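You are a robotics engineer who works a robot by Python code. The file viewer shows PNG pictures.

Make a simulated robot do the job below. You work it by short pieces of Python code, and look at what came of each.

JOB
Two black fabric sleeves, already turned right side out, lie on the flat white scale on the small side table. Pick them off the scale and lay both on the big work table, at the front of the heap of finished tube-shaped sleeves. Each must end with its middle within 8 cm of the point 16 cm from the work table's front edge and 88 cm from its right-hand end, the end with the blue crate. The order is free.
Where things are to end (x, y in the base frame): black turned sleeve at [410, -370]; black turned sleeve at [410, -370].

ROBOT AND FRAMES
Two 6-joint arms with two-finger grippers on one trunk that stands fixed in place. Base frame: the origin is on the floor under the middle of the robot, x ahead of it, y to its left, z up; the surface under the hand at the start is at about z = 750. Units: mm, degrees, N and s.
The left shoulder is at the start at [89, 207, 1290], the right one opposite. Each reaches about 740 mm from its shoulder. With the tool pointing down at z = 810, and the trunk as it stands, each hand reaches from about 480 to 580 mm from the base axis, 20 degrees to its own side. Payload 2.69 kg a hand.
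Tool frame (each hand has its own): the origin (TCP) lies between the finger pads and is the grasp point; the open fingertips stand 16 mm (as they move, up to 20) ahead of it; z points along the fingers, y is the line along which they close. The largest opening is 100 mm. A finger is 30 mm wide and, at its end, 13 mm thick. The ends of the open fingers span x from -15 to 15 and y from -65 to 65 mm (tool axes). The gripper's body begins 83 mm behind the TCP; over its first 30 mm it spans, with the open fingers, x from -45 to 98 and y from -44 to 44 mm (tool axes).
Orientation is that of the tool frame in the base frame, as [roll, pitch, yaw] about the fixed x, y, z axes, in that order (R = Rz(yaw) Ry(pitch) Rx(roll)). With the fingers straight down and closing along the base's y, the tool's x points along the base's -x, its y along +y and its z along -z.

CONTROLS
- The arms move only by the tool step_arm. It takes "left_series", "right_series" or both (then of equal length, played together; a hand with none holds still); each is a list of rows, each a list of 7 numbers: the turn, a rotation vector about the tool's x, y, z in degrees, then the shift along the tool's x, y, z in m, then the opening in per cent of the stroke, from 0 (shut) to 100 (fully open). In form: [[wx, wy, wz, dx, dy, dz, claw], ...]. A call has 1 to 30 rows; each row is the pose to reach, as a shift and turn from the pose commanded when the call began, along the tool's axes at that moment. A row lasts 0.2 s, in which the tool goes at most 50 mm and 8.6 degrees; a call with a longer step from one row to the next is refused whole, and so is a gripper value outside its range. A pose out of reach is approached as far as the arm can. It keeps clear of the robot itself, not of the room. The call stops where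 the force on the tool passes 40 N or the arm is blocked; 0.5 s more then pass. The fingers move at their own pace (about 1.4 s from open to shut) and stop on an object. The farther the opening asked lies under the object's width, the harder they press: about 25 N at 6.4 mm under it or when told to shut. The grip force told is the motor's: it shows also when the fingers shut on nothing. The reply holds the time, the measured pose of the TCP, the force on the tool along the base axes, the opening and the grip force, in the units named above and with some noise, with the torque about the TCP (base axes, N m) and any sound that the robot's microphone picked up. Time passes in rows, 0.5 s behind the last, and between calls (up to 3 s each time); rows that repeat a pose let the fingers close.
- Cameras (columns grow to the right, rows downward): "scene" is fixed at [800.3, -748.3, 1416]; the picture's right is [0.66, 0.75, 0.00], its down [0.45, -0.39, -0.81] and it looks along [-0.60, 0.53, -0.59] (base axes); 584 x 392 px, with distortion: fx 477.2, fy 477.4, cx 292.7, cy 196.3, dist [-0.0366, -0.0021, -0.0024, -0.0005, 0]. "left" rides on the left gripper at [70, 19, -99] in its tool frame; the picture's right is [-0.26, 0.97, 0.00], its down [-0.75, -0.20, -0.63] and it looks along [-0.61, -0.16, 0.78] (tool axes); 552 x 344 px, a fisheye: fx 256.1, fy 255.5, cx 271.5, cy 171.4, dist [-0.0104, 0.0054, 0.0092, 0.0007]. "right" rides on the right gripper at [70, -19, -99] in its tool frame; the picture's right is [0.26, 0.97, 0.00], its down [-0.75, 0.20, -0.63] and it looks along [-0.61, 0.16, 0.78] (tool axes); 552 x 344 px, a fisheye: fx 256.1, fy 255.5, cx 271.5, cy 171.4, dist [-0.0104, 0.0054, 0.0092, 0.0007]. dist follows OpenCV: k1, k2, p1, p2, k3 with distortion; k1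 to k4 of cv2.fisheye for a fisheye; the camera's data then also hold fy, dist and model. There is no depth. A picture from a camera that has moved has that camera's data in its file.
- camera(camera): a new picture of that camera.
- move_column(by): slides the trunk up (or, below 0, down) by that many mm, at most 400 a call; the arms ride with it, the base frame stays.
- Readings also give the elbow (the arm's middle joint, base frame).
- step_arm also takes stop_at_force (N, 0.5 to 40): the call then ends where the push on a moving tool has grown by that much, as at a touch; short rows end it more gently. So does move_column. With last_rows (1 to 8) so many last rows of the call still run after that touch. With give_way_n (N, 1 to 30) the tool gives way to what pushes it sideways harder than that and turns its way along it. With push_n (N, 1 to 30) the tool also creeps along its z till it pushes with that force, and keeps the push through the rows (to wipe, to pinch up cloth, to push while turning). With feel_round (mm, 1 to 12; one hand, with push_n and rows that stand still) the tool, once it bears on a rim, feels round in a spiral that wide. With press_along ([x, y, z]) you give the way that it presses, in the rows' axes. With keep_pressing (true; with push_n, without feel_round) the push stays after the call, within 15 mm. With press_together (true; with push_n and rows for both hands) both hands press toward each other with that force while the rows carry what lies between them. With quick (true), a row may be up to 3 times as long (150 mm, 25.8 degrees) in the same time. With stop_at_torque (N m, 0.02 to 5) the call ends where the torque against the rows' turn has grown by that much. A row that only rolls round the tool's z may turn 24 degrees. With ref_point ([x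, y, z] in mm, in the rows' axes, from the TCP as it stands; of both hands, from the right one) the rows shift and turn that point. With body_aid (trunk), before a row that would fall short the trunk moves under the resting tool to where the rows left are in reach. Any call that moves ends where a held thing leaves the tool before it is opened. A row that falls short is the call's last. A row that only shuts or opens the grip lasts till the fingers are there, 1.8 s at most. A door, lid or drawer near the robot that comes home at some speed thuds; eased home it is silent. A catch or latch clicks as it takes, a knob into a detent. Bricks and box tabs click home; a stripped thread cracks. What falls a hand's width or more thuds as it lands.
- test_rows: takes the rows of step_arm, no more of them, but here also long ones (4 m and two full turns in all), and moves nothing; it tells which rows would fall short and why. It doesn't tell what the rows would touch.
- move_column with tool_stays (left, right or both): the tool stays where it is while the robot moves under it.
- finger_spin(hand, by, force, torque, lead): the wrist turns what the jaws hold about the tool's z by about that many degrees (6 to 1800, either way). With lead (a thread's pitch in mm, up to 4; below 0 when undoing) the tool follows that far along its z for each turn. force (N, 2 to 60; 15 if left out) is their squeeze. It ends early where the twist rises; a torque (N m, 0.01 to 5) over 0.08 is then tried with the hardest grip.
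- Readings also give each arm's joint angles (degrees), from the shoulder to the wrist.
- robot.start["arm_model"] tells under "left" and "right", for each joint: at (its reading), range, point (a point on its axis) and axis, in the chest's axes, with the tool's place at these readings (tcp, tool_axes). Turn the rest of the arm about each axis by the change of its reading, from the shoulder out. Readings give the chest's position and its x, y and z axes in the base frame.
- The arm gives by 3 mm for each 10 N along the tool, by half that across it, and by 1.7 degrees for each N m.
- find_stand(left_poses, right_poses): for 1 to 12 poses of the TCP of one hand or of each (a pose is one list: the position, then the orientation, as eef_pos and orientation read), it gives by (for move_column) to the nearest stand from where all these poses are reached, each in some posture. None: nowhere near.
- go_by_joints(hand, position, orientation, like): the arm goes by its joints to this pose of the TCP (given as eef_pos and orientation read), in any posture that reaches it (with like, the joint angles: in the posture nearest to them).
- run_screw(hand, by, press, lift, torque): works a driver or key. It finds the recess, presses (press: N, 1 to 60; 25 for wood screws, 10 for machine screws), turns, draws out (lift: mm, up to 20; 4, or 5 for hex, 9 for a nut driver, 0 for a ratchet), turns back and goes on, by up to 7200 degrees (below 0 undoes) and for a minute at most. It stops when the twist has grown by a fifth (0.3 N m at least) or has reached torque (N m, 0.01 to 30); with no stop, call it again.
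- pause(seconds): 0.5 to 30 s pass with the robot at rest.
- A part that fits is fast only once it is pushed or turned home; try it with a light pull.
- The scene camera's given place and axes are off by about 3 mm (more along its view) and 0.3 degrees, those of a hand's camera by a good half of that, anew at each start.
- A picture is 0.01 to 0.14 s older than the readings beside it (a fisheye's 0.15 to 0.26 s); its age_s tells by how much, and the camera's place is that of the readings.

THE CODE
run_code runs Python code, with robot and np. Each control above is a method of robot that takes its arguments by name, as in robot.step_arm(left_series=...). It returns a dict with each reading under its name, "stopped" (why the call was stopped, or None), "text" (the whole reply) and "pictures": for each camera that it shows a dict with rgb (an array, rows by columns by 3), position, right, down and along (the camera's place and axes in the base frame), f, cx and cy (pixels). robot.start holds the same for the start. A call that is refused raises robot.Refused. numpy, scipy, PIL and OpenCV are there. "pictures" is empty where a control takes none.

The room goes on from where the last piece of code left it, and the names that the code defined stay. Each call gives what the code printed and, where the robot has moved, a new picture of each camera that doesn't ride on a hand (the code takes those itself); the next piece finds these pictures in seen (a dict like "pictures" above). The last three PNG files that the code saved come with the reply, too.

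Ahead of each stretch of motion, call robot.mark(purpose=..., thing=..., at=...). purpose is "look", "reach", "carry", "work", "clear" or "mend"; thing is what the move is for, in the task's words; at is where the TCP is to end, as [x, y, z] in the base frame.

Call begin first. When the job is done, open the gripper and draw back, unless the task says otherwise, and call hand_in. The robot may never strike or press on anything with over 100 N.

Request:
begin()

```text
The code runs in /workdir/runs/start0.
time: 0.0
left_eef_pos: [521.8, -80.1, 1119.4]
left_orientation: [-180.0, 0.0, -179.9]
left_force: [-0.1, 1.1, 0.5]
left_moment: [0.01, -0.02, 0.0]
left_grip_width: 100.0
left_grip_force: 0.1
left_joint angles: [89.4, -8.1, 0.0, 26.9, -163.9, 108.2, -148.5]
left_elbow: [347.6, 83.3, 1277.0]
right_eef_pos: [289.9, -407.5, 963.1]
right_orientation: [-180.0, 0.0, -179.9]
right_force: [0.7, -0.4, -0.7]
right_moment: [0.01, 0.01, -0.04]
right_grip_width: 100.1
right_grip_force: 0.1
right_joint angles: [-13.0, 65.7, 0.0, 133.1, 64.1, -96.5, 35.1]
right_elbow: [49.4, -478.0, 1153.5]
trunk travel left (down, up): [-830.0, 110.0]
chest position: [1.0, -0.6, 1271.7]
chest axes: [[1.0, -0.0002, -0.0001], [0.0002, 1.0, 0.0002], [0.0001, -0.0002, 1.0]]
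at 0 s; pictures: scene
```

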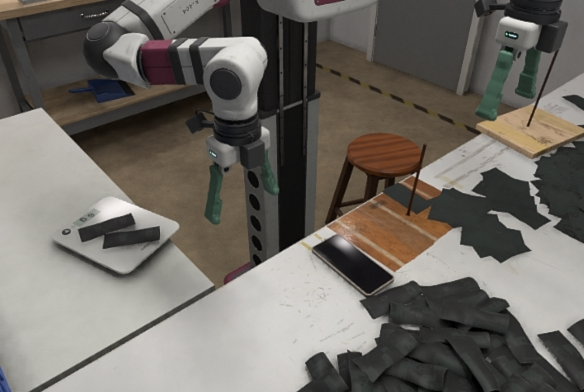

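```python
from PIL import Image
import cv2
print(robot.start.keys())
print(robot.start['arm_model'])
def save(p,name,scale=2,crop=None):
    im=Image.fromarray(p['rgb'])
    if crop: im=im.crop(crop)
    im=im.resize((int(im.width*scale),int(im.height*scale)),Image.BICUBIC)
    im.save(name)
pics={}
for c in ['scene','left','right']:
    r=robot.camera(camera=c)
    p=r['pictures'][c]; pics[c]=p
    print(c,{k:v for k,v in p.items() if k!='rgb'})
    save(p,c+'.png',2.5)
```

```text
dict_keys(['stopped', 'text', 'time', 'left_eef_pos', 'left_orientation', 'left_force', 'left_moment', 'left_grip_width', 'left_grip_force', 'left_joint angles', 'left_elbow', 'right_eef_pos', 'right_orientation', 'right_force', 'right_moment', 'right_grip_width', 'right_grip_force', 'right_joint angles', 'right_elbow', 'trunk travel left (down, up)', 'chest position', 'chest axes', 'pictures', 'arm_model'])
{'left': {'at': [89.38, -8.14, 0.0, 26.94, -163.87, 108.22, -148.54], 'range': [[-66.0, 170.0], [-23.0, 147.0], [0.0, 0.0], [2.0, 144.0], [-164.0, 164.0], [-115.0, 115.0], [-172.0, 172.0]], 'point': [[69.8, 148.3, 0.0], [88.8, 207.0, 18.0], [166.8, 172.0, 6.3], [349.1, 82.1, 5.3], [421.1, 47.0, 3.6], [521.2, -80.9, 53.7], [521.1, -80.9, -1.3]], 'axis': [[0.0, -0.9554, -0.2953], [0.0107, -0.2953, 0.9554], [0.0, 0.0, 0.0], [-0.4277, -0.8649, -0.2626], [-0.8106, 0.4956, -0.312], [0.522, 0.8529, -0.0015], [0.0014, 0.0009, 1.0]], 'slides': [False, False, False, False, False, False, False], 'tcp': [520.9, -81.0, -151.3], 'tool_axes': [[-1.0, 0.0001, 0.0014], [0.0001, 1.0, -0.0009], [-0.0014, -0.0009, -1.0]]}, 'right': {'at': [-12.96, 65.74, 0.0, 133.05, 64.05, -96.48, 35.06], 'range': [[-66.0, 170.0], [-23.0, 147.0], [0.0, 0.0], [2.0, 144.0], [-164.0, 164.0], [-115.0, 115.0], [-172.0, 172.0]],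 'point': [[69.8, -147.7, 0.1], [65.6, -211.8, 0.6], [52.8, -290.1, -33.5], [49.7, -474.5, -118.8], [126.3, -451.0, -122.3], [289.1, -406.3, -104.2], [289.2, -406.3, -159.2]], 'axis': [[0.0, -0.9553, 0.2957], [-0.9746, 0.0663, 0.2141], [0.0, 0.0, 0.0], [0.168, -0.4164, 0.8935], [0.8135, 0.5706, 0.1129], [0.5742, -0.8187, 0.0003], [0.0002, -0.0002, -1.0]], 'slides': [False, False, False, False, False, False, False], 'tcp': [289.2, -406.3, -309.2], 'tool_axes': [[-1.0, 0.0002, -0.0002], [0.0002, 1.0, -0.0002], [0.0002, -0.0002, -1.0]]}}
scene {'position': array([ 800.3, -748.3, 1416. ]), 'right': array([0.6597, 0.7515, 0.    ]), 'down': array([ 0.4459, -0.3914, -0.805 ]), 'along': array([-0.605 ,  0.5311, -0.5933]), 'f': 477.2, 'cx': 292.7, 'cy': 196.3, 'fy': 477.4, 'dist': array([-0.0366, -0.0021, -0.0024, -0.0005,  0.    ]), 'model': 'radial', 'age_s': 0.058}
left {'position': array([ 451.2,  -64.2, 1218.8]), 'right': array([ 0.2586,  0.966 , -0.    ]), 'down': array([ 0.7511, -0.2011,  0.6288]), 'along': array([ 0.6074, -0.1625, -0.7776]), 'f': 256.1, 'cx': 271.5, 'cy': 171.4, 'fy': 255.5, 'dist': array([-0.0104,  0.0054,  0.0092,  0.0007]), 'model': 'fisheye', 'age_s': 0.192}
right {'position': array([ 220.2, -426.2, 1060.1]), 'right': array([-0.2556,  0.9668, -0.0011]), 'down': array([0.7505, 0.1991, 0.6302]), 'along': array([ 0.6095,  0.1602, -0.7765]), 'f': 256.1, 'cx': 271.5, 'cy': 171.4, 'fy': 255.5, 'dist': array([-0.0104,  0.0054,  0.0092,  0.0007]), 'model': 'fisheye', 'age_s': 0.18}
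at 0 s; pictures: scene.png, left.png, right.png
```

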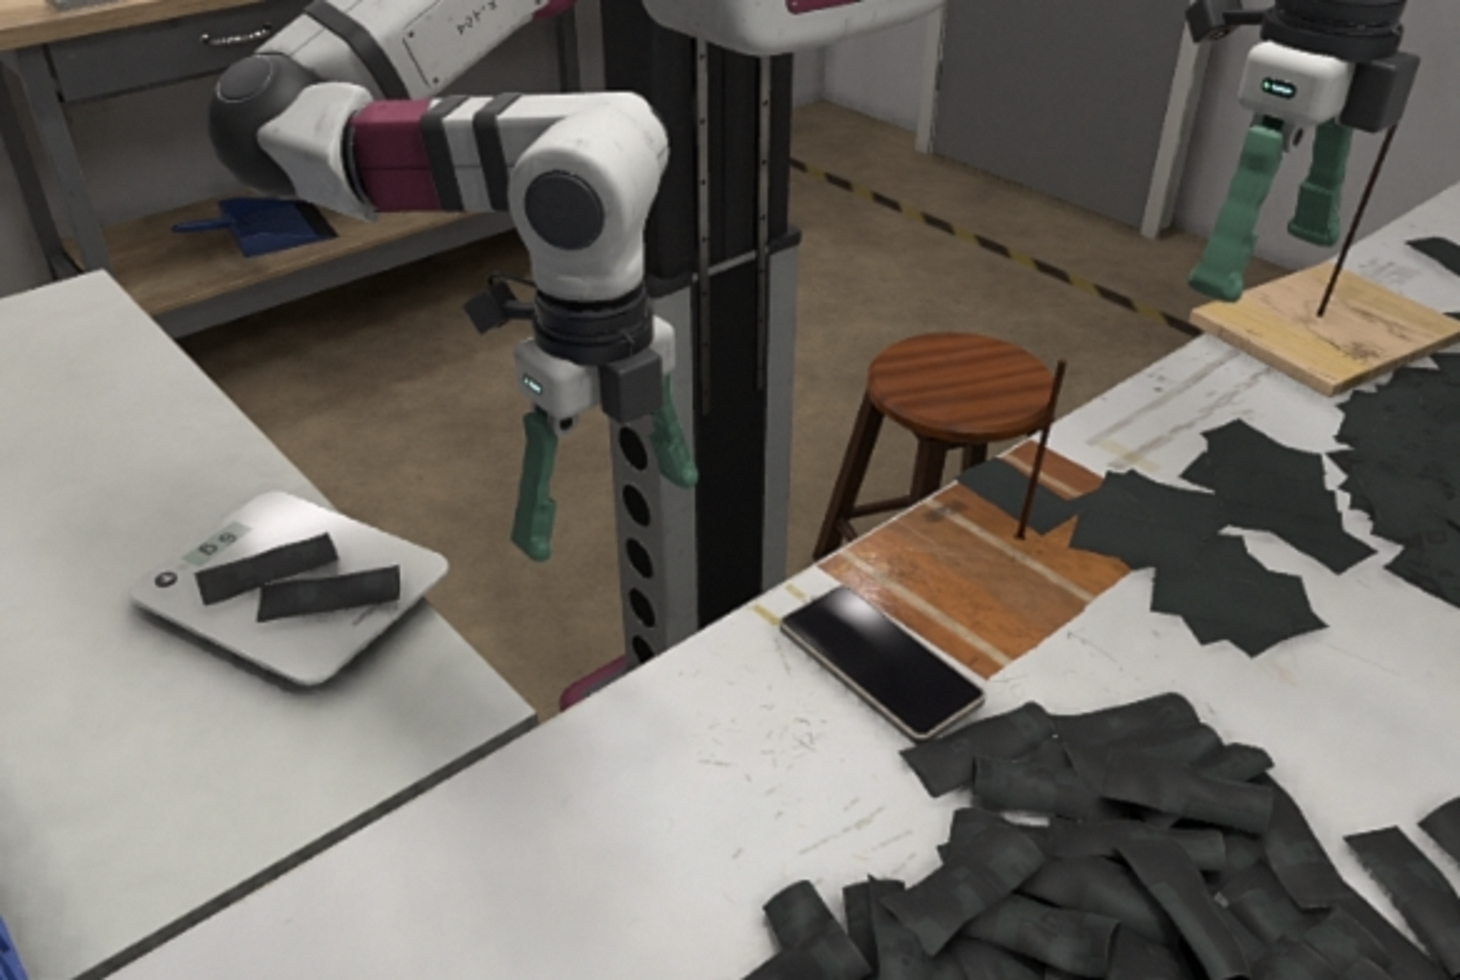

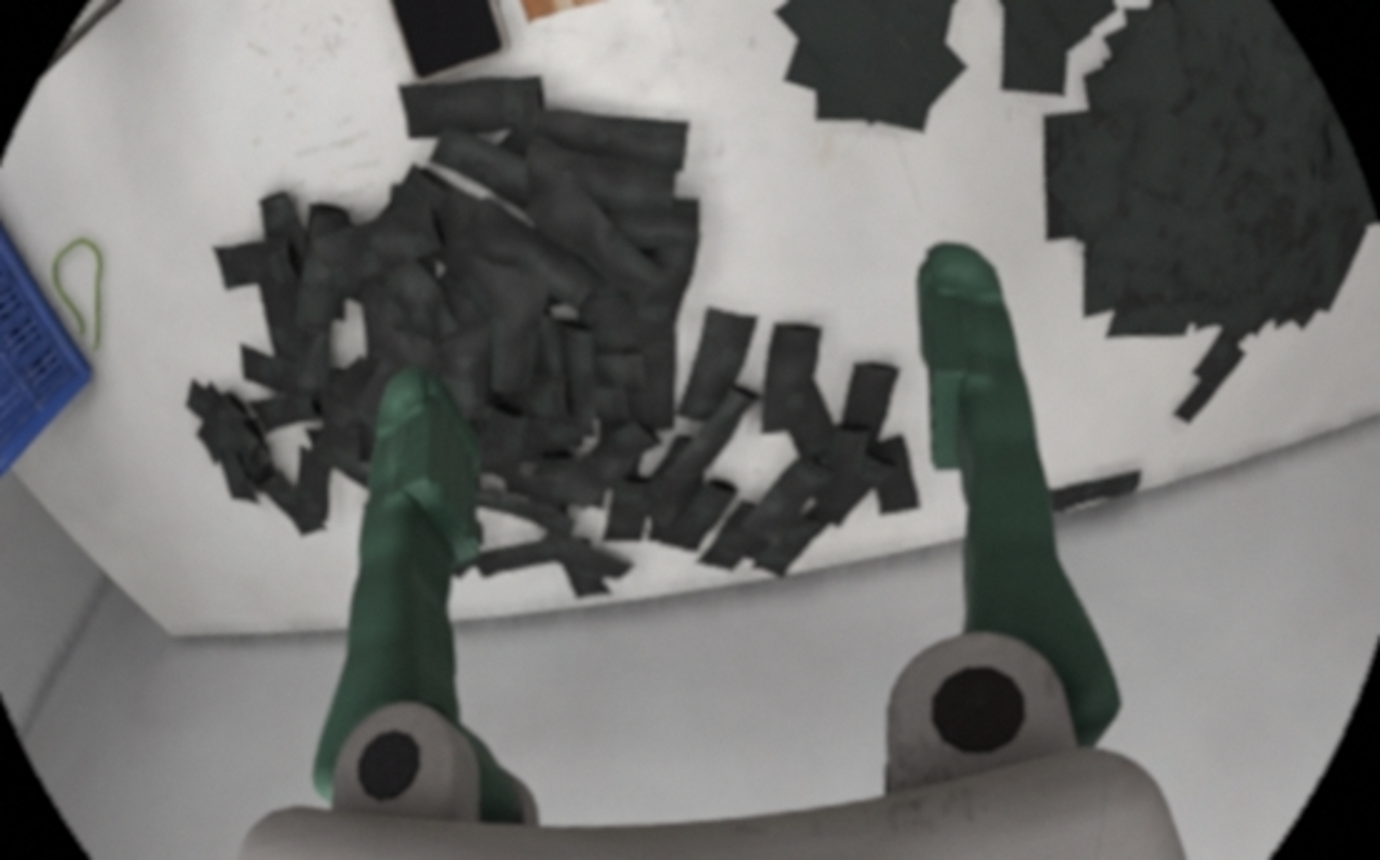

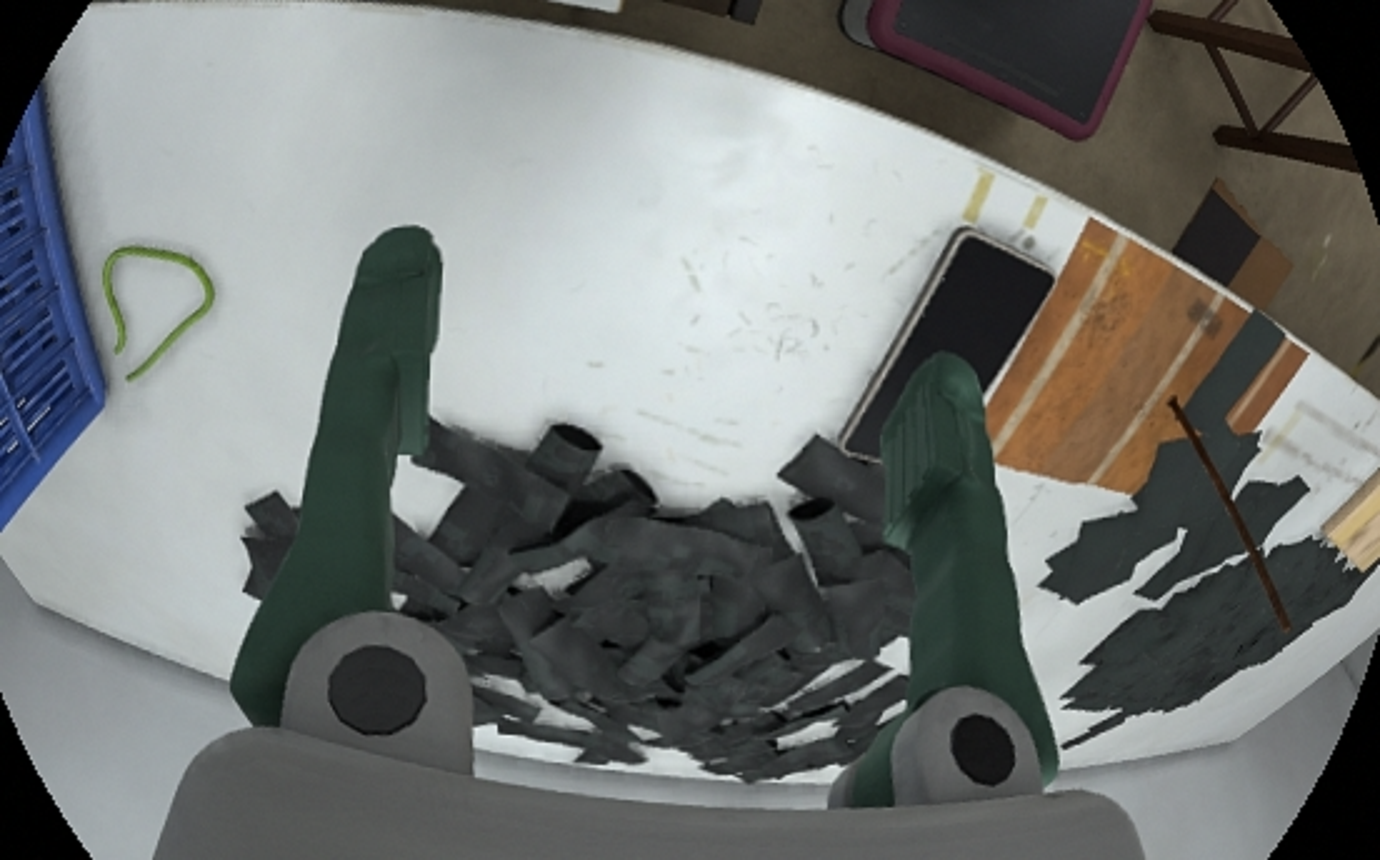

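```python
from scipy.spatial.transform import Rotation as Rot
def K(p): return np.array([[p['f'],0,p['cx']],[0,p['fy'],p['cy']],[0,0,1.]])
def Rc(p): return np.array([p['right'],p['down'],p['along']]).T
def ray(p,u,v):
    pt=np.array([[[u,v]]],float)
    if p['model']=='fisheye': n=cv2.fisheye.undistortPoints(pt,K(p),np.array(p['dist'],float))[0,0]
    else: n=cv2.undistortPoints(pt,K(p),np.array(p['dist'],float))[0,0]
    d=Rc(p)@np.array([n[0],n[1],1.]); return d/np.linalg.norm(d)
def hit(p,u,v,z):
    d=ray(p,u,v); o=np.array(p['position']); return o+d*(z-o[2])/d[2]
def proj(p,P):
    c=Rc(p).T@(np.array(P,float)-p['position'])
    if p['model']=='fisheye':
        r=np.hypot(c[0],c[1]); th=np.arctan2(r,c[2]); k=p['dist']
        td=th*(1+k[0]*th**2+k[1]*th**4+k[2]*th**6+k[3]*th**8)
        return np.array([p['cx']+p['f']*td*c[0]/r,p['cy']+p['fy']*td*c[1]/r])
    return cv2.projectPoints(c.reshape(1,1,3),np.zeros(3),np.zeros(3),K(p),np.array(p['dist'],float))[0][0,0]
def tri(obs):
    A=np.zeros((3,3));b=np.zeros(3)
    for p,u,v in obs:
        d=ray(p,u,v);M=np.eye(3)-np.outer(d,d);A+=M;b+=M@p['position']
    X=np.linalg.solve(A,b)
    return X,[np.round(proj(p,X)-[u,v],1) for p,u,v in obs]
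np.set_printoptions(precision=1,suppress=True)
S=pics['scene'];R_=pics['right'];L=pics['left']
# average several scene frames
fr=[robot.camera(camera='scene')['pictures']['scene']['rgb'].astype(float) for i in range(6)]
Sm=dict(S);Sm['rgb']=np.mean(fr,0).astype(np.uint8)
save(Sm,'crop.png',9,(45,185,190,285))
def o(u,v,s=2.5): return ((u+.5)/s-.5,(v+.5)/s-.5)
print('phone corner',tri([(S,*o(783,626)),(R_,*o(960,228))]))
print('rod base',tri([(S,*o(1021,537)),(R_,*o(1174,401))]))
print('patch corner',tri([(S,*o(818,566)),(R_,*o(1089,218))]))
print('tape',tri([(S,*o(757,607)),(R_,*o(987,174))]))
for n,uv in dict(edge1=(540,724),edge2=(110,978),edge3=(1040,435),side1=(537,714),side2=(103,270),side3=(75,975)).items(): print(n,hit(S,*o(*uv),750))
print(proj(S,[410,-370,750])*2.5,proj(R_,[410,-370,750])*2.5)
for z in [700,730,750,770]:
    print(z,[hit(S,*o(*uv),z) for uv in [(268,568),(330,594)]])
```

```text
phone corner (array([ 289.6, -248.8,  751.7]), [array([-1.2,  1.1]), array([2. , 1.5])])
rod base (array([342.7,  -2.1, 747.1]), [array([-0.3,  0.6]), array([0.6, 0.4])])
patch corner (array([ 252.5, -170.9,  749. ]), [array([-0.8,  0.9]), array([1.5, 1. ])])
tape (array([ 255.8, -246.2,  748.5]), [array([-1.1,  0.9]), array([1.8, 1.3])])
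edge1 [ 246.2 -452.9  750. ]
edge2 [ 248.1 -770.7  750. ]
edge3 [253.8 143.9 750. ]
side1 [ 236.3 -449.   750. ]
side2 [-763.4 -442.2  750. ]
side3 [ 232.  -786.7  750. ]
[770.  796.4] [689.5 355.8]
700 [array([-125.2, -513.7,  700. ]), array([ -52.8, -486.4,  700. ])]
730 [array([ -86.4, -523.5,  730. ]), array([ -17.1, -497.3,  730. ])]
750 [array([ -60.6, -530.1,  750. ]), array([   6.8, -504.7,  750. ])]
770 [array([ -34.7, -536.6,  770. ]), array([  30.6, -512. ,  770. ])]
at 0 s; pictures: crop.png
```

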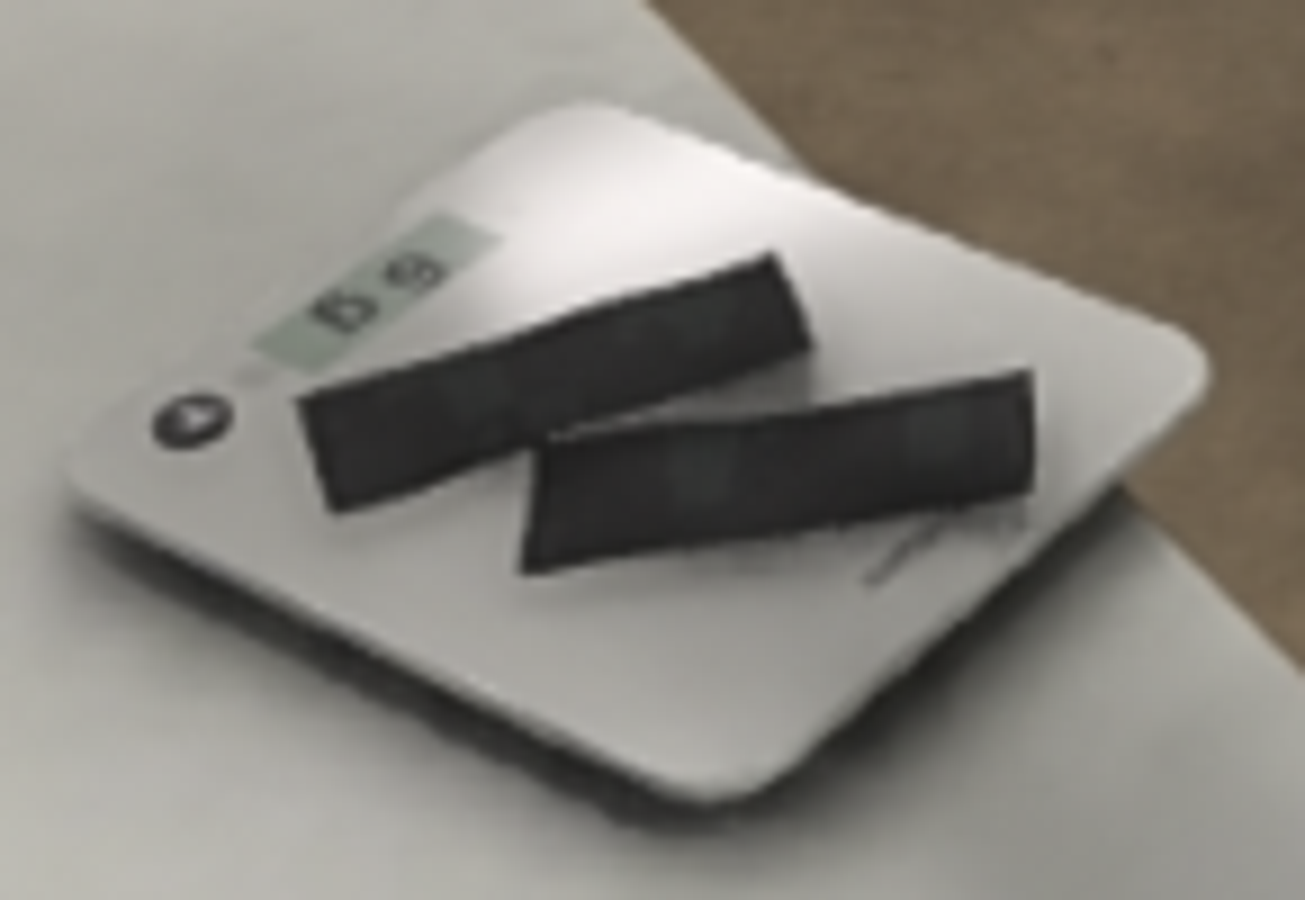

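```python
def oc(u,v): return (45+(u+.5)/9-.5,185+(v+.5)/9-.5)
Apx=[oc(*q) for q in [(298,402),(775,252),(812,348),(335,515)]]
Bpx=[oc(*q) for q in [(540,440),(1032,370),(1032,492),(522,575)]]
for z in (765,775):
  for n,px in (('A',Apx),('B',Bpx)):
    P=np.array([hit(S,*q,z) for q in px]);ax=(P[1]+P[2]-P[0]-P[3])/2
    print(n,P.tolist().__repr__()[:0],P,P.mean(0),np.linalg.norm(ax),np.degrees(np.arctan2(ax[1],ax[0])))
print([hit(S,*oc(*q),770) for q in [(50,480),(580,90),(1235,355),(720,815)]], 'button',hit(S,*oc(193,420),770))
def Rm(o): return Rot.from_euler('xyz',o,degrees=True)
def down(yaw): return Rm([180,0,180+yaw])
def eul(R): return R.as_euler('xyz',degrees=True).tolist()
cur=dict(p=np.array(robot.start['right_eef_pos']),R=Rm(robot.start['right_orientation']),g=100)
def row(p,R,g):
    return list((cur['R'].inv()*R).as_rotvec(degrees=True))+list(cur['R'].inv().apply(np.array(p,float)-cur['p'])/1000)+[float(g)]
for yaw in (-120,-100,-80,60,80):
    for P in ([30,-512,790],[-35,-537,790]):
        rows=[row([P[0],P[1],900],down(yaw),60),row(P,down(yaw),60)]
        print(yaw,P,robot.test_rows(right_series=rows)['text'])
```

```text
A  [[ -74.8 -585.4  765. ]
 [ -53.5 -474.3  765. ]
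 [ -13.4 -484.3  765. ]
 [ -30.  -594.4  765. ]] [ -42.9 -534.6  765. ] 112.20902518545547 80.28211905361385
B  [[ -24.1 -547.8  765. ]
 [  28.5 -448.6  765. ]
 [  67.5 -469.9  765. ]
 [  17.4 -570.3  765. ]] [  22.3 -509.1  765. ] 112.17144171697791 62.76260359648401
A  [[ -61.4 -588.   775. ]
 [ -40.4 -478.5  775. ]
 [  -0.9 -488.4  775. ]
 [ -17.2 -596.7  775. ]] [ -30.  -537.9  775. ] 110.48538424558677 80.28211905361383
B  [[ -11.4 -550.8  775. ]
 [  40.4 -453.2  775. ]
 [  78.7 -474.2  775. ]
 [  29.5 -573.   775. ]] [  34.3 -512.8  775. ] 110.44837809613344 62.76260359648398
[array([ -78.4, -640.8,  770. ]), array([-142.2, -484. ,  770. ]), array([  61., -412.,  770.]), array([ 121.2, -571. ,  770. ])] button [ -77.9 -607.9  770. ]
-120 [30, -512, 790] right hand would fall short: row 1, 2 (row 1: the arm can't take that pose from this posture; short by 201.0 mm and 84.0 degrees; another posture of the arm reaches the last pose; with body_aid the robot looks for a place from which the rows are in reach)
-120 [-35, -537, 790] right hand would fall short: row 1, 2 (row 1: the arm can't take that pose from this posture; short by 279.0 mm and 95.0 degrees; another posture of the arm reaches the last pose; with body_aid the robot looks for a place from which the rows are in reach)
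-100 [30, -512, 790] right hand would fall short: row 1, 2 (row 1: the arm can't take that pose from this posture; short by 202.0 mm and 71.0 degrees; another posture of the arm reaches the last pose; with body_aid the robot looks for a place from which the rows are in reach)
-100 [-35, -537, 790] right hand would fall short: row 1, 2 (row 1: the arm can't take that pose from this posture; short by 280.0 mm and 79.0 degrees; another posture of the arm reaches the last pose; with body_aid the robot looks for a place from which the rows are in reach)
-80 [30, -512, 790] right hand would fall short: row 1, 2 (row 1: the arm can't take that pose from this posture; short by 201.0 mm and 56.0 degrees; another posture of the arm reaches the last pose; with body_aid the robot looks for a place from which the rows are in reach)
-80 [-35, -537, 790] right hand would fall short: row 1, 2 (row 1: the arm can't take that pose from this posture; short by 281.0 mm and 63.0 degrees; another posture of the arm reaches the last pose; with body_aid the robot looks for a place from which the rows are in reach)
60 [30, -512, 790] right hand would fall short: row 1, 2 (row 1: the arm can't take that pose from this posture; short by 204.0 mm and 42.0 degrees; another posture of the arm reaches the last pose; with body_aid the robot looks for a place from which the rows are in reach)
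60 [-35, -537, 790] right hand would fall short: row 1, 2 (row 1: the arm can't take that pose from this posture; short by 282.0 mm and 48.0 degrees; another posture of the arm reaches the last pose; with body_aid the robot looks for a place from which the rows are in reach)
80 [30, -512, 790] right hand would fall short: row 1, 2 (row 1: the arm can't take that pose from this posture; short by 201.0 mm and 56.0 degrees; another posture of the arm reaches the last pose; with body_aid the robot looks for a place from which the rows are in reach)
80 [-35, -537, 790] right hand would fall short: row 1, 2 (row 1: the arm can't take that pose from this posture; short by 281.0 mm and 63.0 degrees; another posture of the arm reaches the last pose; with body_aid the robot looks for a place from which the rows are in reach)
at 0 s; pictures: scene
```

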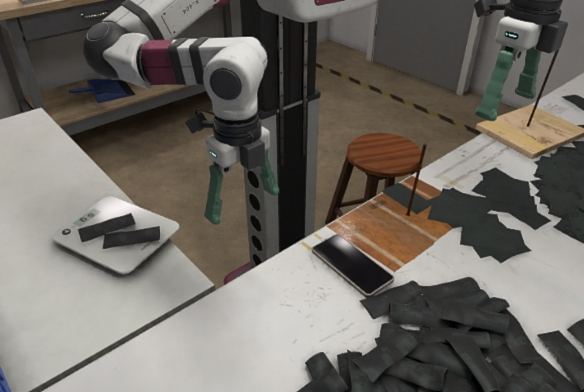

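```python
from scipy.optimize import least_squares
M=robot.start['arm_model']['right']
chest=np.array(robot.start['chest position'])
lo=np.array([r[0] for r in M['range']]);hi=np.array([r[1] for r in M['range']])
idx=[0,1,3,4,5,6]
def fk(q,ch=None,pts=False):
    if ch is None: ch=chest
    R=np.eye(3);t=np.zeros(3);PP=[]
    for i in range(7):
        p=np.array(M['point'][i]);a=np.array(M['axis'][i])
        PP.append(R@p+t+ch)
        if np.linalg.norm(a)<.5: continue
        Ri=Rot.from_rotvec(a/np.linalg.norm(a)*np.radians(q[i]-M['at'][i])).as_matrix()
        t=t+R@(p-Ri@p);R=R@Ri
    P=R@np.array(M['tcp'])+t+ch;RT=R@np.array(M['tool_axes']).T
    return (P,RT,np.array(PP)) if pts else (P,RT)
def ik(P,R,q0,ch=None):
    Rt=R.as_matrix()
    def f(x):
        q=np.zeros(7);q[idx]=x;p,r=fk(q,ch)
        return np.r_[p-P,Rot.from_matrix(Rt.T@r).as_rotvec()*200]
    x0=np.clip(np.array(q0,float)[idx],lo[idx]+1e-3,hi[idx]-1e-3)
    s=least_squares(f,x0,bounds=(lo[idx],hi[idx]),max_nfev=60)
    q=np.zeros(7);q[idx]=s.x;return q,np.linalg.norm(s.fun)
rng=np.random.default_rng(0)
def allik(P,R,ch=None,n=30):
    out=[]
    for k in range(n):
        q,e=ik(np.array(P,float),R,rng.uniform(lo,hi),ch)
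        if e<1 and not any(np.abs(q-o_).max()<3 for o_ in out): out.append(q)
    return out
q0=np.array(robot.start['right_joint angles'])
print(fk(q0))
for P,y in (([290,-407,963],0),([30,-512,790],-117),([30,-512,790],63),([-35,-537,790],-100),([410,-370,770],0)):
    print(P,y)
    for q in allik(P,down(y)): print('   ',q,'elbow',fk(q,pts=True)[2][3])
```

```text
(array([ 289.8, -406.4,  962.3]), array([[-1.,  0., -0.],
       [ 0.,  1.,  0.],
       [ 0.,  0., -1.]]))
[290, -407, 963] 0
    [  -9.5   74.7    0.   106.7 -106.9   85.6 -166.7] elbow [  69.5 -490.7 1194.1]
    [-13.1  66.    0.  133.1  64.3 -96.3  35.2] elbow [  50.6 -475.7 1154.3]
    [-65.9 139.4   0.  106.7 -42.3  14.8 169.7] elbow [ 204.9 -430.6 1390.3]
    [-61.8 138.3   0.  128.7  57.8 -16.   72.3] elbow [ 198.1 -431.3 1398.2]
[30, -512, 790] -117
    [-53.   51.3   0.  101.5  51.2 -46.7 109.5] elbow [-117.9 -413.5 1168.9]
    [ -50.8   57.7    0.    74.8  -95.9   38.4 -105.7] elbow [ -95.7 -436.3 1181.3]
[30, -512, 790] 63
    [-50.7  57.7   0.   74.8 -95.9  38.4  74.4] elbow [ -95.7 -436.3 1181.2]
    [-53.   51.3   0.  101.5  51.2 -46.7 -70.5] elbow [-117.9 -413.5 1168.9]
[-35, -537, 790] -100
    [ -55.4   54.3    0.    64.3  -78.9   35.  -146.5] elbow [-117.9 -421.1 1184.7]
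    [-58.2  53.    0.   93.   62.6 -37.   79.1] elbow [-129.  -414.1 1190.5]
[410, -370, 770] 0
    [  16.5   32.4    0.    56.7 -147.4   77.6  167.1] elbow [ 181.6 -361.  1048.3]
    [ 15.4  18.4   0.   70.6  18.4 -86.3  -1.6] elbow [ 178.7 -298.  1016.4]
at 0 s; pictures: none, as the robot has not moved
```

```python
qB=np.array([-53,51.3,0,101.5,51.2,-46.7,-70.5])
for dz in (0,50,100):
  ch=chest+[0,0,dz]
  print('trunk',dz)
  for P,y in (([38,-505],63),([-30,-537],80)):
    q=qB
    for z in (780,810,840,860,880,900):
        q,e=ik(np.array(P+[z]),down(y),q,ch);print('  ',P,z,q,round(e,1))
  print(ik(np.array([440,-370,765]),down(80),[15,18,0,70,18,-86,-80],ch))
for n,uv in dict(h1=(900,752),h2=(935,797),h3=(955,810),h4=(875,878),h5=(805,882),h6=(765,907),ph1=(783,630),ph2=(918,742)).items(): print(n,hit(S,*o(*uv),755))
```

```text
trunk 0
   [38, -505] 780 [-50.5  48.5   0.  100.8  48.8 -49.  -70.7] 0.0
   [38, -505] 810 [-56.2  54.9   0.  107.4  50.2 -46.7 -64.6] 0.0
   [38, -505] 840 [-63.   63.    0.  113.1  51.1 -41.6 -57.5] 0.0
   [38, -505] 860 [-66.   68.    0.  115.6  51.5 -39.6 -53.1] 7.0
   [38, -505] 880 [-66.   71.4   0.  117.   52.5 -41.4 -50.2] 22.7
   [38, -505] 900 [-66.   74.7   0.  118.6  53.2 -43.3 -47.1] 38.4
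   [-30, -537] 780 [ -55.7   51.4    0.    91.    61.8  -38.4 -101.9] 0.0
   [-30, -537] 810 [-62.1  57.1   0.   97.8  62.6 -35.3 -96.2] 0.0
   [-30, -537] 840 [-66.   63.2   0.  101.2  66.  -33.6 -93.2] 10.7
   [-30, -537] 860 [-66.   67.    0.  101.   71.6 -34.7 -94.8] 26.4
   [-30, -537] 880 [-66.   71.6   0.   99.6  80.9 -35.5 -99.3] 41.6
   [-30, -537] 900 [ -66.    77.1    0.    95.5   97.3  -36.6 -110.7] 55.8
(array([ 22.9,  18.1,   0. ,  57.8,  18.3, -81.2, -83.2]), np.float64(3.692977397987533e-12))
trunk 50
   [38, -505] 780 [-41.7  40.3   0.   87.6  47.1 -48.9 -80. ] 0.0
   [38, -505] 810 [-46.9  44.9   0.   95.9  48.  -49.5 -74.5] 0.0
   [38, -505] 840 [-52.3  50.5   0.  103.1  49.3 -48.5 -68.7] 0.0
   [38, -505] 860 [-56.2  54.9   0.  107.4  50.2 -46.7 -64.6] 0.0
   [38, -505] 880 [-60.6  60.1   0.  111.3  50.9 -43.7 -60.1] 0.0
   [38, -505] 900 [-65.7  66.2   0.  114.8  51.  -39.2 -54.7] 0.0
   [-30, -537] 780 [ -45.3   43.8    0.    77.1   61.6  -39.9 -112.2] 0.0
   [-30, -537] 810 [ -51.5   48.     0.    85.9   61.4  -39.5 -105.8] 0.0
   [-30, -537] 840 [ -57.8   53.2    0.    93.4   62.   -37.6 -100. ] 0.0
   [-30, -537] 860 [-62.1  57.1   0.   97.8  62.6 -35.3 -96.2] 0.0
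   [-30, -537] 880 [-66.   61.4   0.  101.2  63.8 -32.9 -93. ] 2.7
   [-30, -537] 900 [-66.   65.    0.  101.2  68.5 -34.1 -93.8] 18.6
(array([ 32.3,  16.4,   0. ,  27.9,  18.9, -61.5, -88.8]), np.float64(3.3816501182418188e-12))
trunk 100
   [38, -505] 780 [-32.4  34.5   0.   70.9  47.7 -45.  -90. ] 0.0
   [38, -505] 810 [-38.2  37.8   0.   81.5  47.  -47.7 -83.8] 0.0
   [38, -505] 840 [-43.5  41.8   0.   90.5  47.3 -49.3 -78.1] 0.0
   [38, -505] 860 [-46.9  44.9   0.   95.9  48.  -49.5 -74.5] 0.0
   [38, -505] 880 [-50.5  48.5   0.  100.8  48.8 -49.  -70.7] 0.0
   [38, -505] 900 [-54.3  52.6   0.  105.3  49.8 -47.7 -66.7] 0.0
   [-30, -537] 780 [ -33.4   38.3    0.    57.3   65.9  -38.1 -126.5] 0.0
   [-30, -537] 810 [ -41.    41.4    0.    70.2   62.5  -39.6 -117. ] 0.0
   [-30, -537] 840 [ -47.4   45.1    0.    80.2   61.4  -39.9 -109.9] 0.0
   [-30, -537] 860 [ -51.5   48.     0.    85.9   61.4  -39.5 -105.8] 0.0
   [-30, -537] 880 [ -55.7   51.4    0.    91.    61.8  -38.4 -101.9] 0.0
   [-30, -537] 900 [-59.9  55.1   0.   95.6  62.3 -36.6 -98.1] 0.0
(array([ 33.5,  14.2,   0. ,  15.4,  18.6, -46.1, -90.4]), np.float64(26.68675137606899))
h1 [ 444.6 -275.   755. ]
h2 [ 488.5 -287.1  755. ]
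h3 [ 505.1 -285.4  755. ]
h4 [ 506.6 -366.9  755. ]
h5 [ 478.6 -403.2  755. ]
h6 [ 475.3 -435.4  755. ]
ph1 [ 294.9 -250.3  755. ]
ph2 [ 446.8 -258.1  755. ]
at 0 s; pictures: none, as the robot has not moved
```

```python
print('side corner',tri([(S,*o(537,714)),(R_,*o(620,11))]))
save(R_,'crop.png',10,(190,0,290,40))
from scipy.interpolate import CubicSpline, PchipInterpolator
def path(way,vmax=40,wmax=7,ease=True,nmin=2):
    # way: list of (x,y,z,yaw,grip), first = present; smooth curve, eased ends
    W=np.array(way,float)
    d=np.maximum(np.linalg.norm(np.diff(W[:,:3],axis=0),axis=1)/vmax,np.abs(np.diff(W[:,3]))/wmax)
    s=np.r_[0,np.cumsum(d)]
    f=PchipInterpolator(s,W)
    ss=np.linspace(0,s[-1],600);D=f(ss)
    dd=np.maximum(np.linalg.norm(np.diff(D[:,:3],axis=0),axis=1)/vmax,np.abs(np.diff(D[:,3]))/wmax)
    a=np.r_[0,np.cumsum(dd)];Lg=a[-1]
    n=nmin
    while True:
        v=np.array([min(1,(i+1)/3,(n-i)/3) for i in range(n)]) if ease else np.ones(n)
        if v.sum()>=Lg:break
        n+=1
    return f(np.interp(np.cumsum(v)/v.sum()*Lg,a,ss))
def rows_of(Pth): return [row(w[:3],down(w[3]),np.clip(w[4],0,100)) for w in Pth]
def check(Pth,q,ch=None):
    for w in Pth:
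        q,e=ik(w[:3],down(w[3]),q,ch);print(w,q,round(e,1))
    return q
P1=path([(289.9,-407.5,963.1,0.1,100),(175,-490,885,32,85),(42,-505,848,63,66)])
check(P1,q0)
print(robot.test_rows(right_series=rows_of(P1))['text'])
```

```text
side corner (array([ 234.9, -449.7,  749.1]), [array([-0.7,  0. ]), array([0.8, 0.7])])
[ 282.3 -415.9  956.     2.4   99.1] [-16.2  68.    0.  132.2  63.9 -92.1  31.4] 0.0
[ 266.7 -432.2  942.3    7.1   97.1] [-22.2  70.9   0.  130.2  63.1 -84.8  24.1] 0.0
[ 242.2 -454.4  923.2   14.1   94. ] [-30.   73.8   0.  127.   62.  -75.2  13.4] 0.0
[ 216.8 -472.7  906.2   21.1   90.6] [-36.6  74.9   0.  124.   60.8 -67.5   3. ] 0.0
[ 190.4 -485.6  891.8   28.    87.1] [-42.3  74.8   0.  121.7  59.4 -61.4  -6.9] 0.0
[ 163.  -492.4  880.2   35.    83.4] [-47.5  74.    0.  120.4  57.4 -56.4 -15.9] 0.0
[ 134.4 -497.4  869.8   42.    79.4] [-52.2  72.4   0.  119.1  55.4 -52.1 -25.2] 0.0
[ 104.7 -501.4  860.7   49.    75.1] [-56.5  70.3   0.  117.7  53.7 -48.  -34.8] 0.0
[  73.9 -504.   853.3   56.    70.7] [-60.6  68.    0.  116.1  52.3 -44.2 -44.8] 0.0
[  52.7 -504.9  849.5   60.7   67.6] [-63.2  66.4   0.  115.1  51.5 -41.6 -51.6] 0.0
[  42. -505.  848.   63.   66.] [-64.5  65.7   0.  114.6  51.2 -40.3 -55. ] 0.0
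every row is in reach
at 0 s; pictures: scene, crop.png
```

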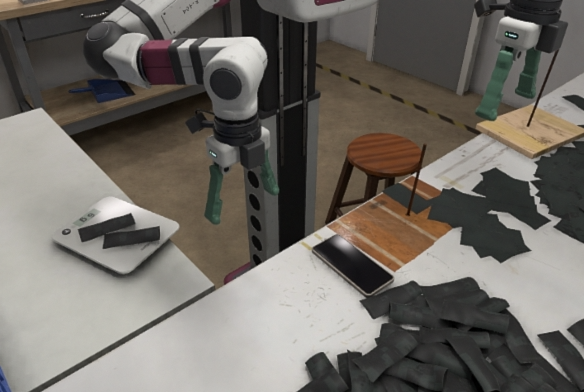

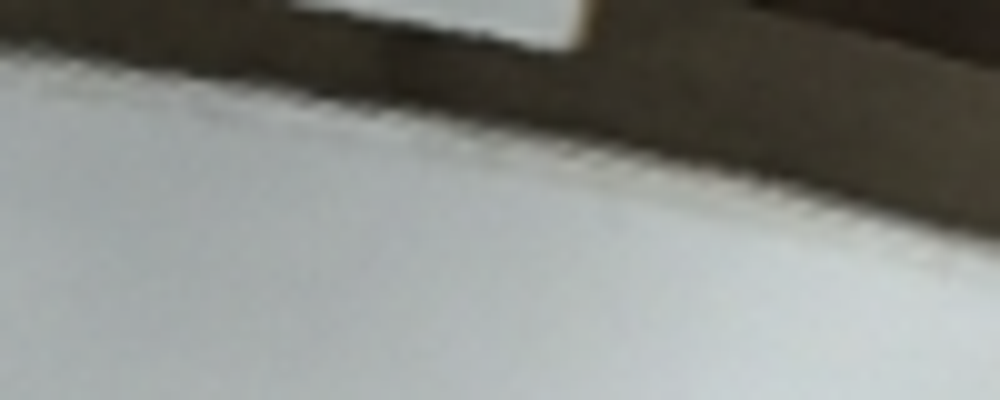

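```python
state=[289.9,-407.5,963.1,0.1,100]
def go(way,show=True,vmax=40,wmax=7,ease=True,**kw):
    global state
    Pth=path([state]+list(way),vmax=vmax,wmax=wmax,ease=ease)
    r=robot.step_arm(right_series=rows_of(Pth),**kw)
    state=list(Pth[-1])
    if r['stopped']:
        state[:3]=r['right_eef_pos']
    cur['p']=np.array(state[:3]);cur['R']=down(state[3])
    if show: rep(r)
    return r
def rep(r):
    print('stopped',r['stopped'],{k:r[k] for k in r if k.startswith('right') or k in('time','chest position','sound')})
def snap(c='right',name=None,s=2.5,n=3):
    ps=[robot.camera(camera=c)['pictures'][c] for i in range(n)]
    p=dict(ps[-1]);p['rgb']=np.mean([x['rgb'].astype(float) for x in ps[1:]],0).astype(np.uint8)
    save(p,name or c+'.png',s);return p
robot.mark(purpose='reach',thing='black turned sleeve (nearer one on the scale)',at=[36,-505,842])
r=go([(175,-490,885,32,82),(36,-505,842,63,60)])
print(r['text'])
H1=snap()
```

```text
stopped None {'time': 2.7, 'right_eef_pos': [33.1, -502.3, 839.5], 'right_orientation': [-179.9, -0.2, -117.2], 'right_force': [-0.7, -0.2, 0.6], 'right_moment': [0.01, 0.01, 0.03], 'right_grip_width': 61.5, 'right_grip_force': 0.1, 'right_joint angles': [-63.5, 62.5, 0.0, 113.5, 50.0, -41.6, -56.9], 'right_elbow': [-117.1, -439.3, 1233.2], "right joints allow a turn about the tool's z of": [230.0, -110.0], 'chest position': [0.9, -0.5, 1271.7]}
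time: 2.7
left_eef_pos: [521.9, -80.2, 1119.3]
left_orientation: [-180.0, 0.0, -179.9]
left_force: [0.8, 0.4, -0.2]
left_moment: [0.02, -0.01, -0.01]
left_grip_width: 100.0
left_grip_force: 0.1
left_joint angles: [89.6, -8.1, 0.0, 26.5, -163.8, 108.0, -148.6]
left_elbow: [349.0, 80.7, 1277.0]
right_eef_pos: [33.1, -502.3, 839.5]
right_orientation: [-179.9, -0.2, -117.2]
right_force: [-0.7, -0.2, 0.6]
right_moment: [0.01, 0.01, 0.03]
right_grip_width: 61.5
right_grip_force: 0.1
right_joint angles: [-63.5, 62.5, 0.0, 113.5, 50.0, -41.6, -56.9]
right_elbow: [-117.1, -439.3, 1233.2]
right joints allow a turn about the tool's z of: [230.0, -110.0]
trunk travel left (down, up): [-830.0, 110.0]
chest position: [0.9, -0.5, 1271.7]
chest axes: [[1.0, 0.0, -0.0001], [0.0, 1.0, 0.0002], [0.0001, -0.0002, 1.0]]
at 3 s; pictures: scene, right.png
```

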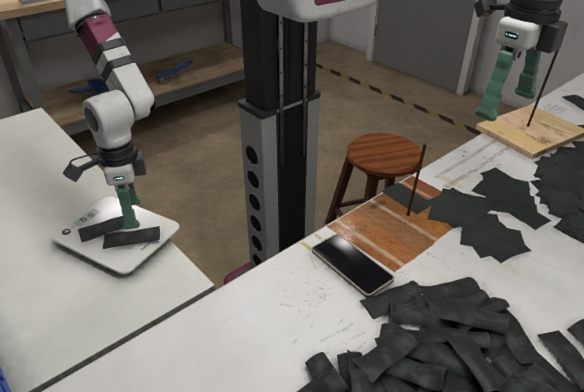

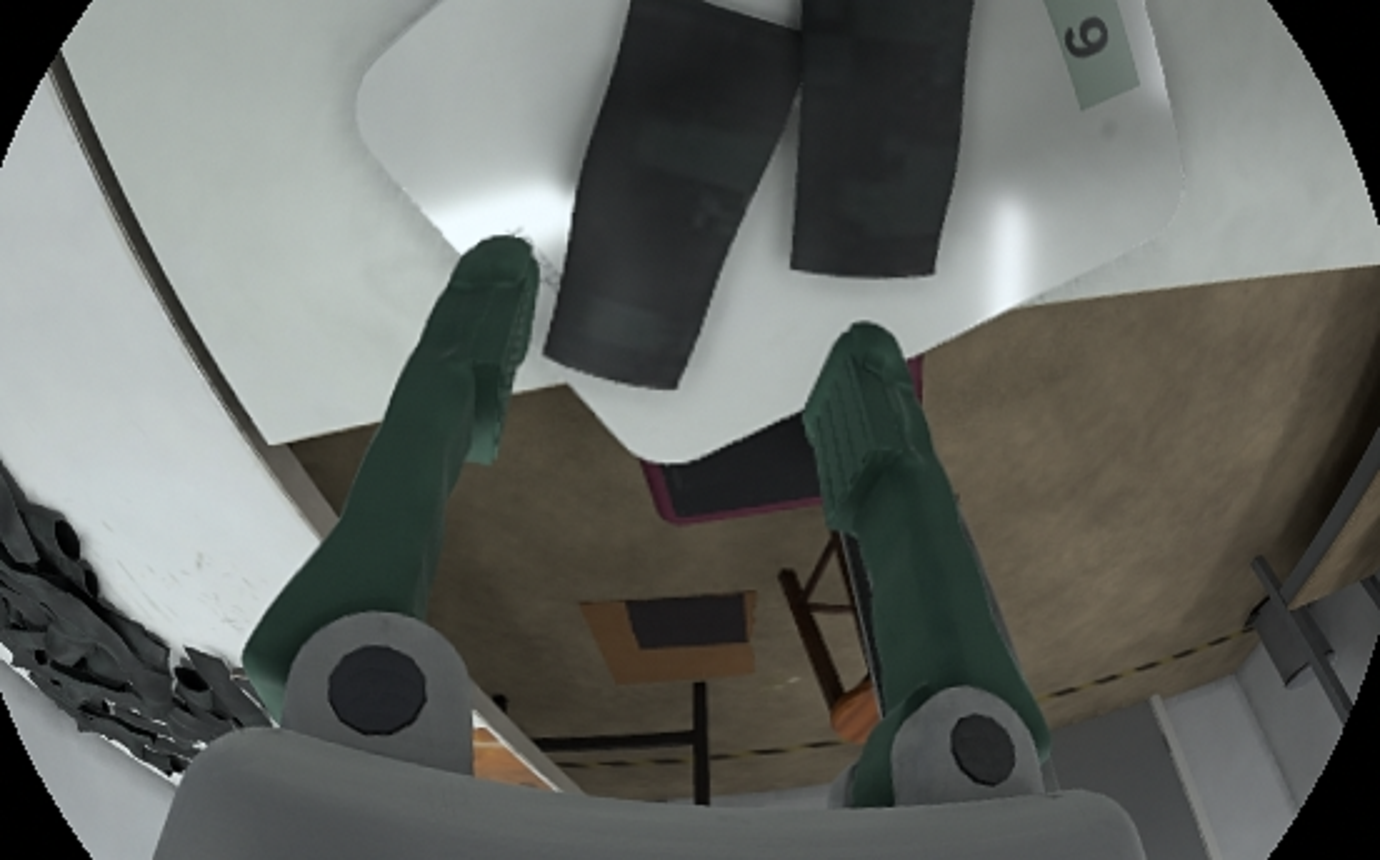

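```python
r=robot.camera(camera='right');print(r['text']);print({k:v for k,v in H1.items() if k!='rgb'})
print('B far-left',tri([(S,*Bpx[1]),(H1,*o(677,389))]))
print('B far-right',tri([(S,*Bpx[2]),(H1,*o(543,353))]))
print('B near-left',tri([(S,*Bpx[0]),(H1,*o(803,31))]))
print('A far-left',tri([(S,*Apx[1]),(H1,*o(934,274))]))
print('A far-right',tri([(S,*Apx[2]),(H1,*o(790,268))]))
print('lcd1',tri([(S,*oc(503,237)),(H1,*o(1082,111))]))
print('lcd2',tri([(S,*oc(440,210)),(H1,*o(1140,85))]))
print('6',tri([(S,*oc(414,270)),(H1,*o(1086,37))]))
print('side corner',tri([(S,*o(537,714)),(H1,*o(270,445))]))
def ortho(p,z,x0,x1,y0,y1,s=4,name='ortho.png',marks=()):
    xs=np.arange(x0,x1,1/s);ys=np.arange(y1,y0,-1/s)
    X,Y=np.meshgrid(xs,ys);P=np.stack([X,Y,np.full_like(X,z)],-1)-p['position']
    c=P@Rc(p)
    if p['model']=='fisheye':
        rr=np.hypot(c[...,0],c[...,1]);th=np.arctan2(rr,c[...,2]);k=p['dist']
        td=th*(1+k[0]*th**2+k[1]*th**4+k[2]*th**6+k[3]*th**8)
        u=p['cx']+p['f']*td*c[...,0]/rr;v=p['cy']+p['fy']*td*c[...,1]/rr
    else:
        a=c[...,0]/c[...,2];b=c[...,1]/c[...,2];r2=a*a+b*b;k=p['dist'];g=1+k[0]*r2+k[1]*r2**2
        u=p['cx']+p['f']*(a*g+2*k[2]*a*b+k[3]*(r2+2*a*a));v=p['cy']+p['fy']*(b*g+k[2]*(r2+2*b*b)+2*k[3]*a*b)
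    im=cv2.remap(p['rgb'],u.astype(np.float32),v.astype(np.float32),cv2.INTER_CUBIC)
    im=(255*(im/255.)**0.7).astype(np.uint8)
    for x in range(int(np.ceil(x0/20)*20),x1,20):
        cv2.line(im,(int((x-x0)*s),0),(int((x-x0)*s),im.shape[0]),(90,140,255),1);cv2.putText(im,str(x),(int((x-x0)*s)+2,12),0,.45,(255,0,0),1)
    for y in range(int(np.ceil(y0/20)*20),y1,20):
        cv2.line(im,(0,int((y1-y)*s)),(im.shape[1],int((y1-y)*s)),(90,140,255),1);cv2.putText(im,str(y),(2,int((y1-y)*s)-2),0,.45,(255,0,0),1)
    for m in marks:
        cv2.polylines(im,[np.array([[(q[0]-x0)*s,(y1-q[1])*s] for q in m]).astype(np.int32)],True,(255,60,0),1)
    Image.fromarray(im).save(name)
def fingers(x,y,yaw,g):
    a=np.array([np.cos(np.radians(yaw)),np.sin(np.radians(yaw))]);b=np.array([-a[1],a[0]]);c=np.array([x,y])
    return [[c+a*i+b*sg*j for i,j in((-15,g/2),(15,g/2),(15,g/2+13),(-15,g/2+13))] for sg in(1,-1)]
ortho(H1,775,-120,130,-620,-400,marks=fingers(37,-505,63,60))
```

```text
taken
{'position': array([  18. , -575.3,  938.2]), 'right': array([-1. ,  0.2,  0. ]), 'down': array([0.2, 0.8, 0.6]), 'along': array([ 0.1,  0.6, -0.8]), 'f': 256.1, 'cx': 271.5, 'cy': 171.4, 'fy': 255.5, 'dist': array([-0.,  0.,  0.,  0.]), 'model': 'fisheye', 'age_s': 0.178}
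B far-left (array([  43.1, -457.5,  774.6]), [array([-1.1,  1.7]), array([1.6, 5. ])])
B far-right (array([  80.9, -479.1,  774.4]), [array([-1.6,  1.8]), array([1.7, 5.9])])
B near-left (array([  -8.1, -556.9,  778.2]), [array([-2.5,  0.9]), array([-0.3,  8. ])])
A far-left (array([ -41.4, -481.7,  771.8]), [array([-1.2,  1.5]), array([1.4, 5.3])])
A far-right (array([   3.2, -493.2,  776.3]), [array([-1.3,  1.4]), array([1.3, 5.5])])
lcd1 (array([ -86.7, -530.8,  776.8]), [array([-1.7,  0.8]), array([-0.2,  5.6])])
lcd2 (array([-105.4, -538.8,  778.7]), [array([-1.9,  0.6]), array([-1. ,  5.6])])
6 (array([ -84.6, -553.1,  780.8]), [array([-1.8,  0.4]), array([-1.3,  5.2])])
side corner (array([ 236.5, -452.1,  748.1]), [array([-1.2,  1.5]), array([1., 3.])])
at 3 s; pictures: ortho.png
```

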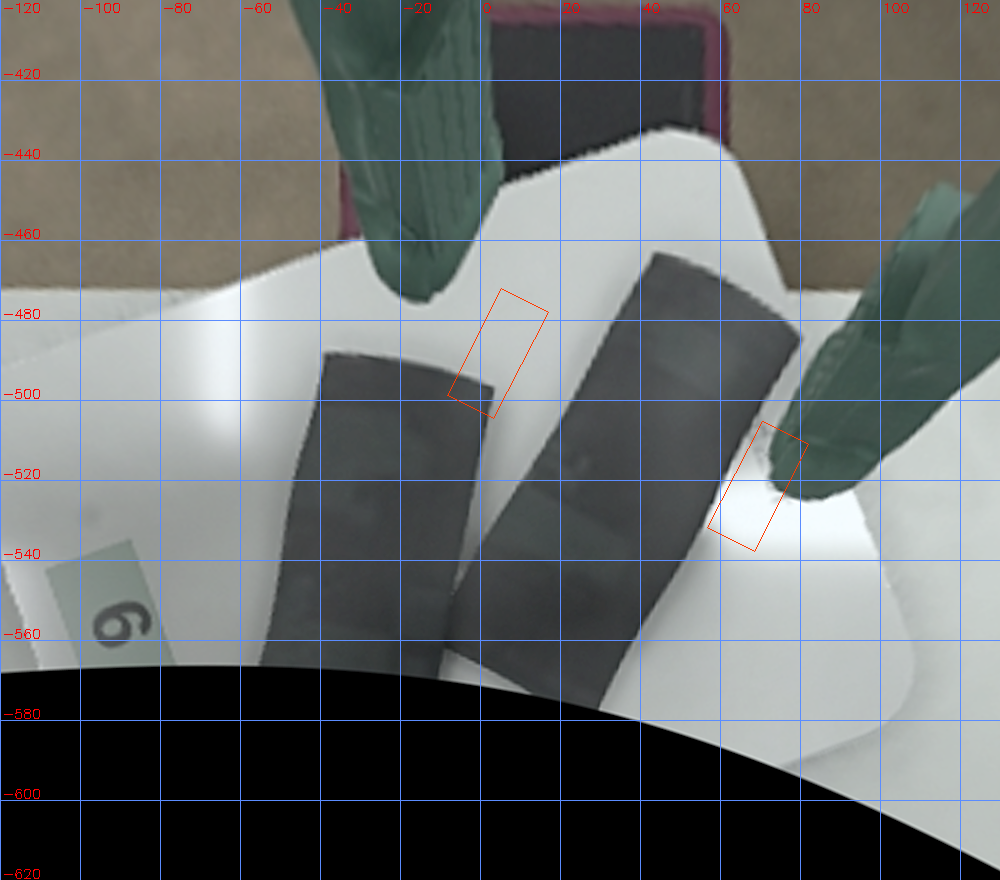

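```python
robot.mark(purpose='reach',thing='black turned sleeve (nearer one on the scale)',at=[45,-505,792])
r=go([(44,-505.5,822,62.5,56),(45.5,-505.5,806,62.5,55)],vmax=20)
H2=snap()
print(H2['position'])
ortho(H2,775,-120,130,-620,-400,marks=fingers(*r['right_eef_pos'][:2],62.5,r['right_grip_width']))
```

```text
stopped None {'time': 4.0, 'right_eef_pos': [43.9, -504.0, 802.9], 'right_orientation': [-179.8, 0.0, -117.6], 'right_force': [-0.9, -0.6, -0.1], 'right_moment': [-0.02, -0.01, -0.01], 'right_grip_width': 55.6, 'right_grip_force': 0.0, 'right_joint angles': [-54.2, 53.5, 0.0, 106.8, 49.3, -48.5, -64.3], 'right_elbow': [-116.4, -419.5, 1179.6], "right joints allow a turn about the tool's z of": [230.0, -100.0], 'chest position': [0.9, -0.6, 1271.7]}
[  29.  -575.3  902.9]
at 4 s; pictures: scene, right.png, ortho.png
```

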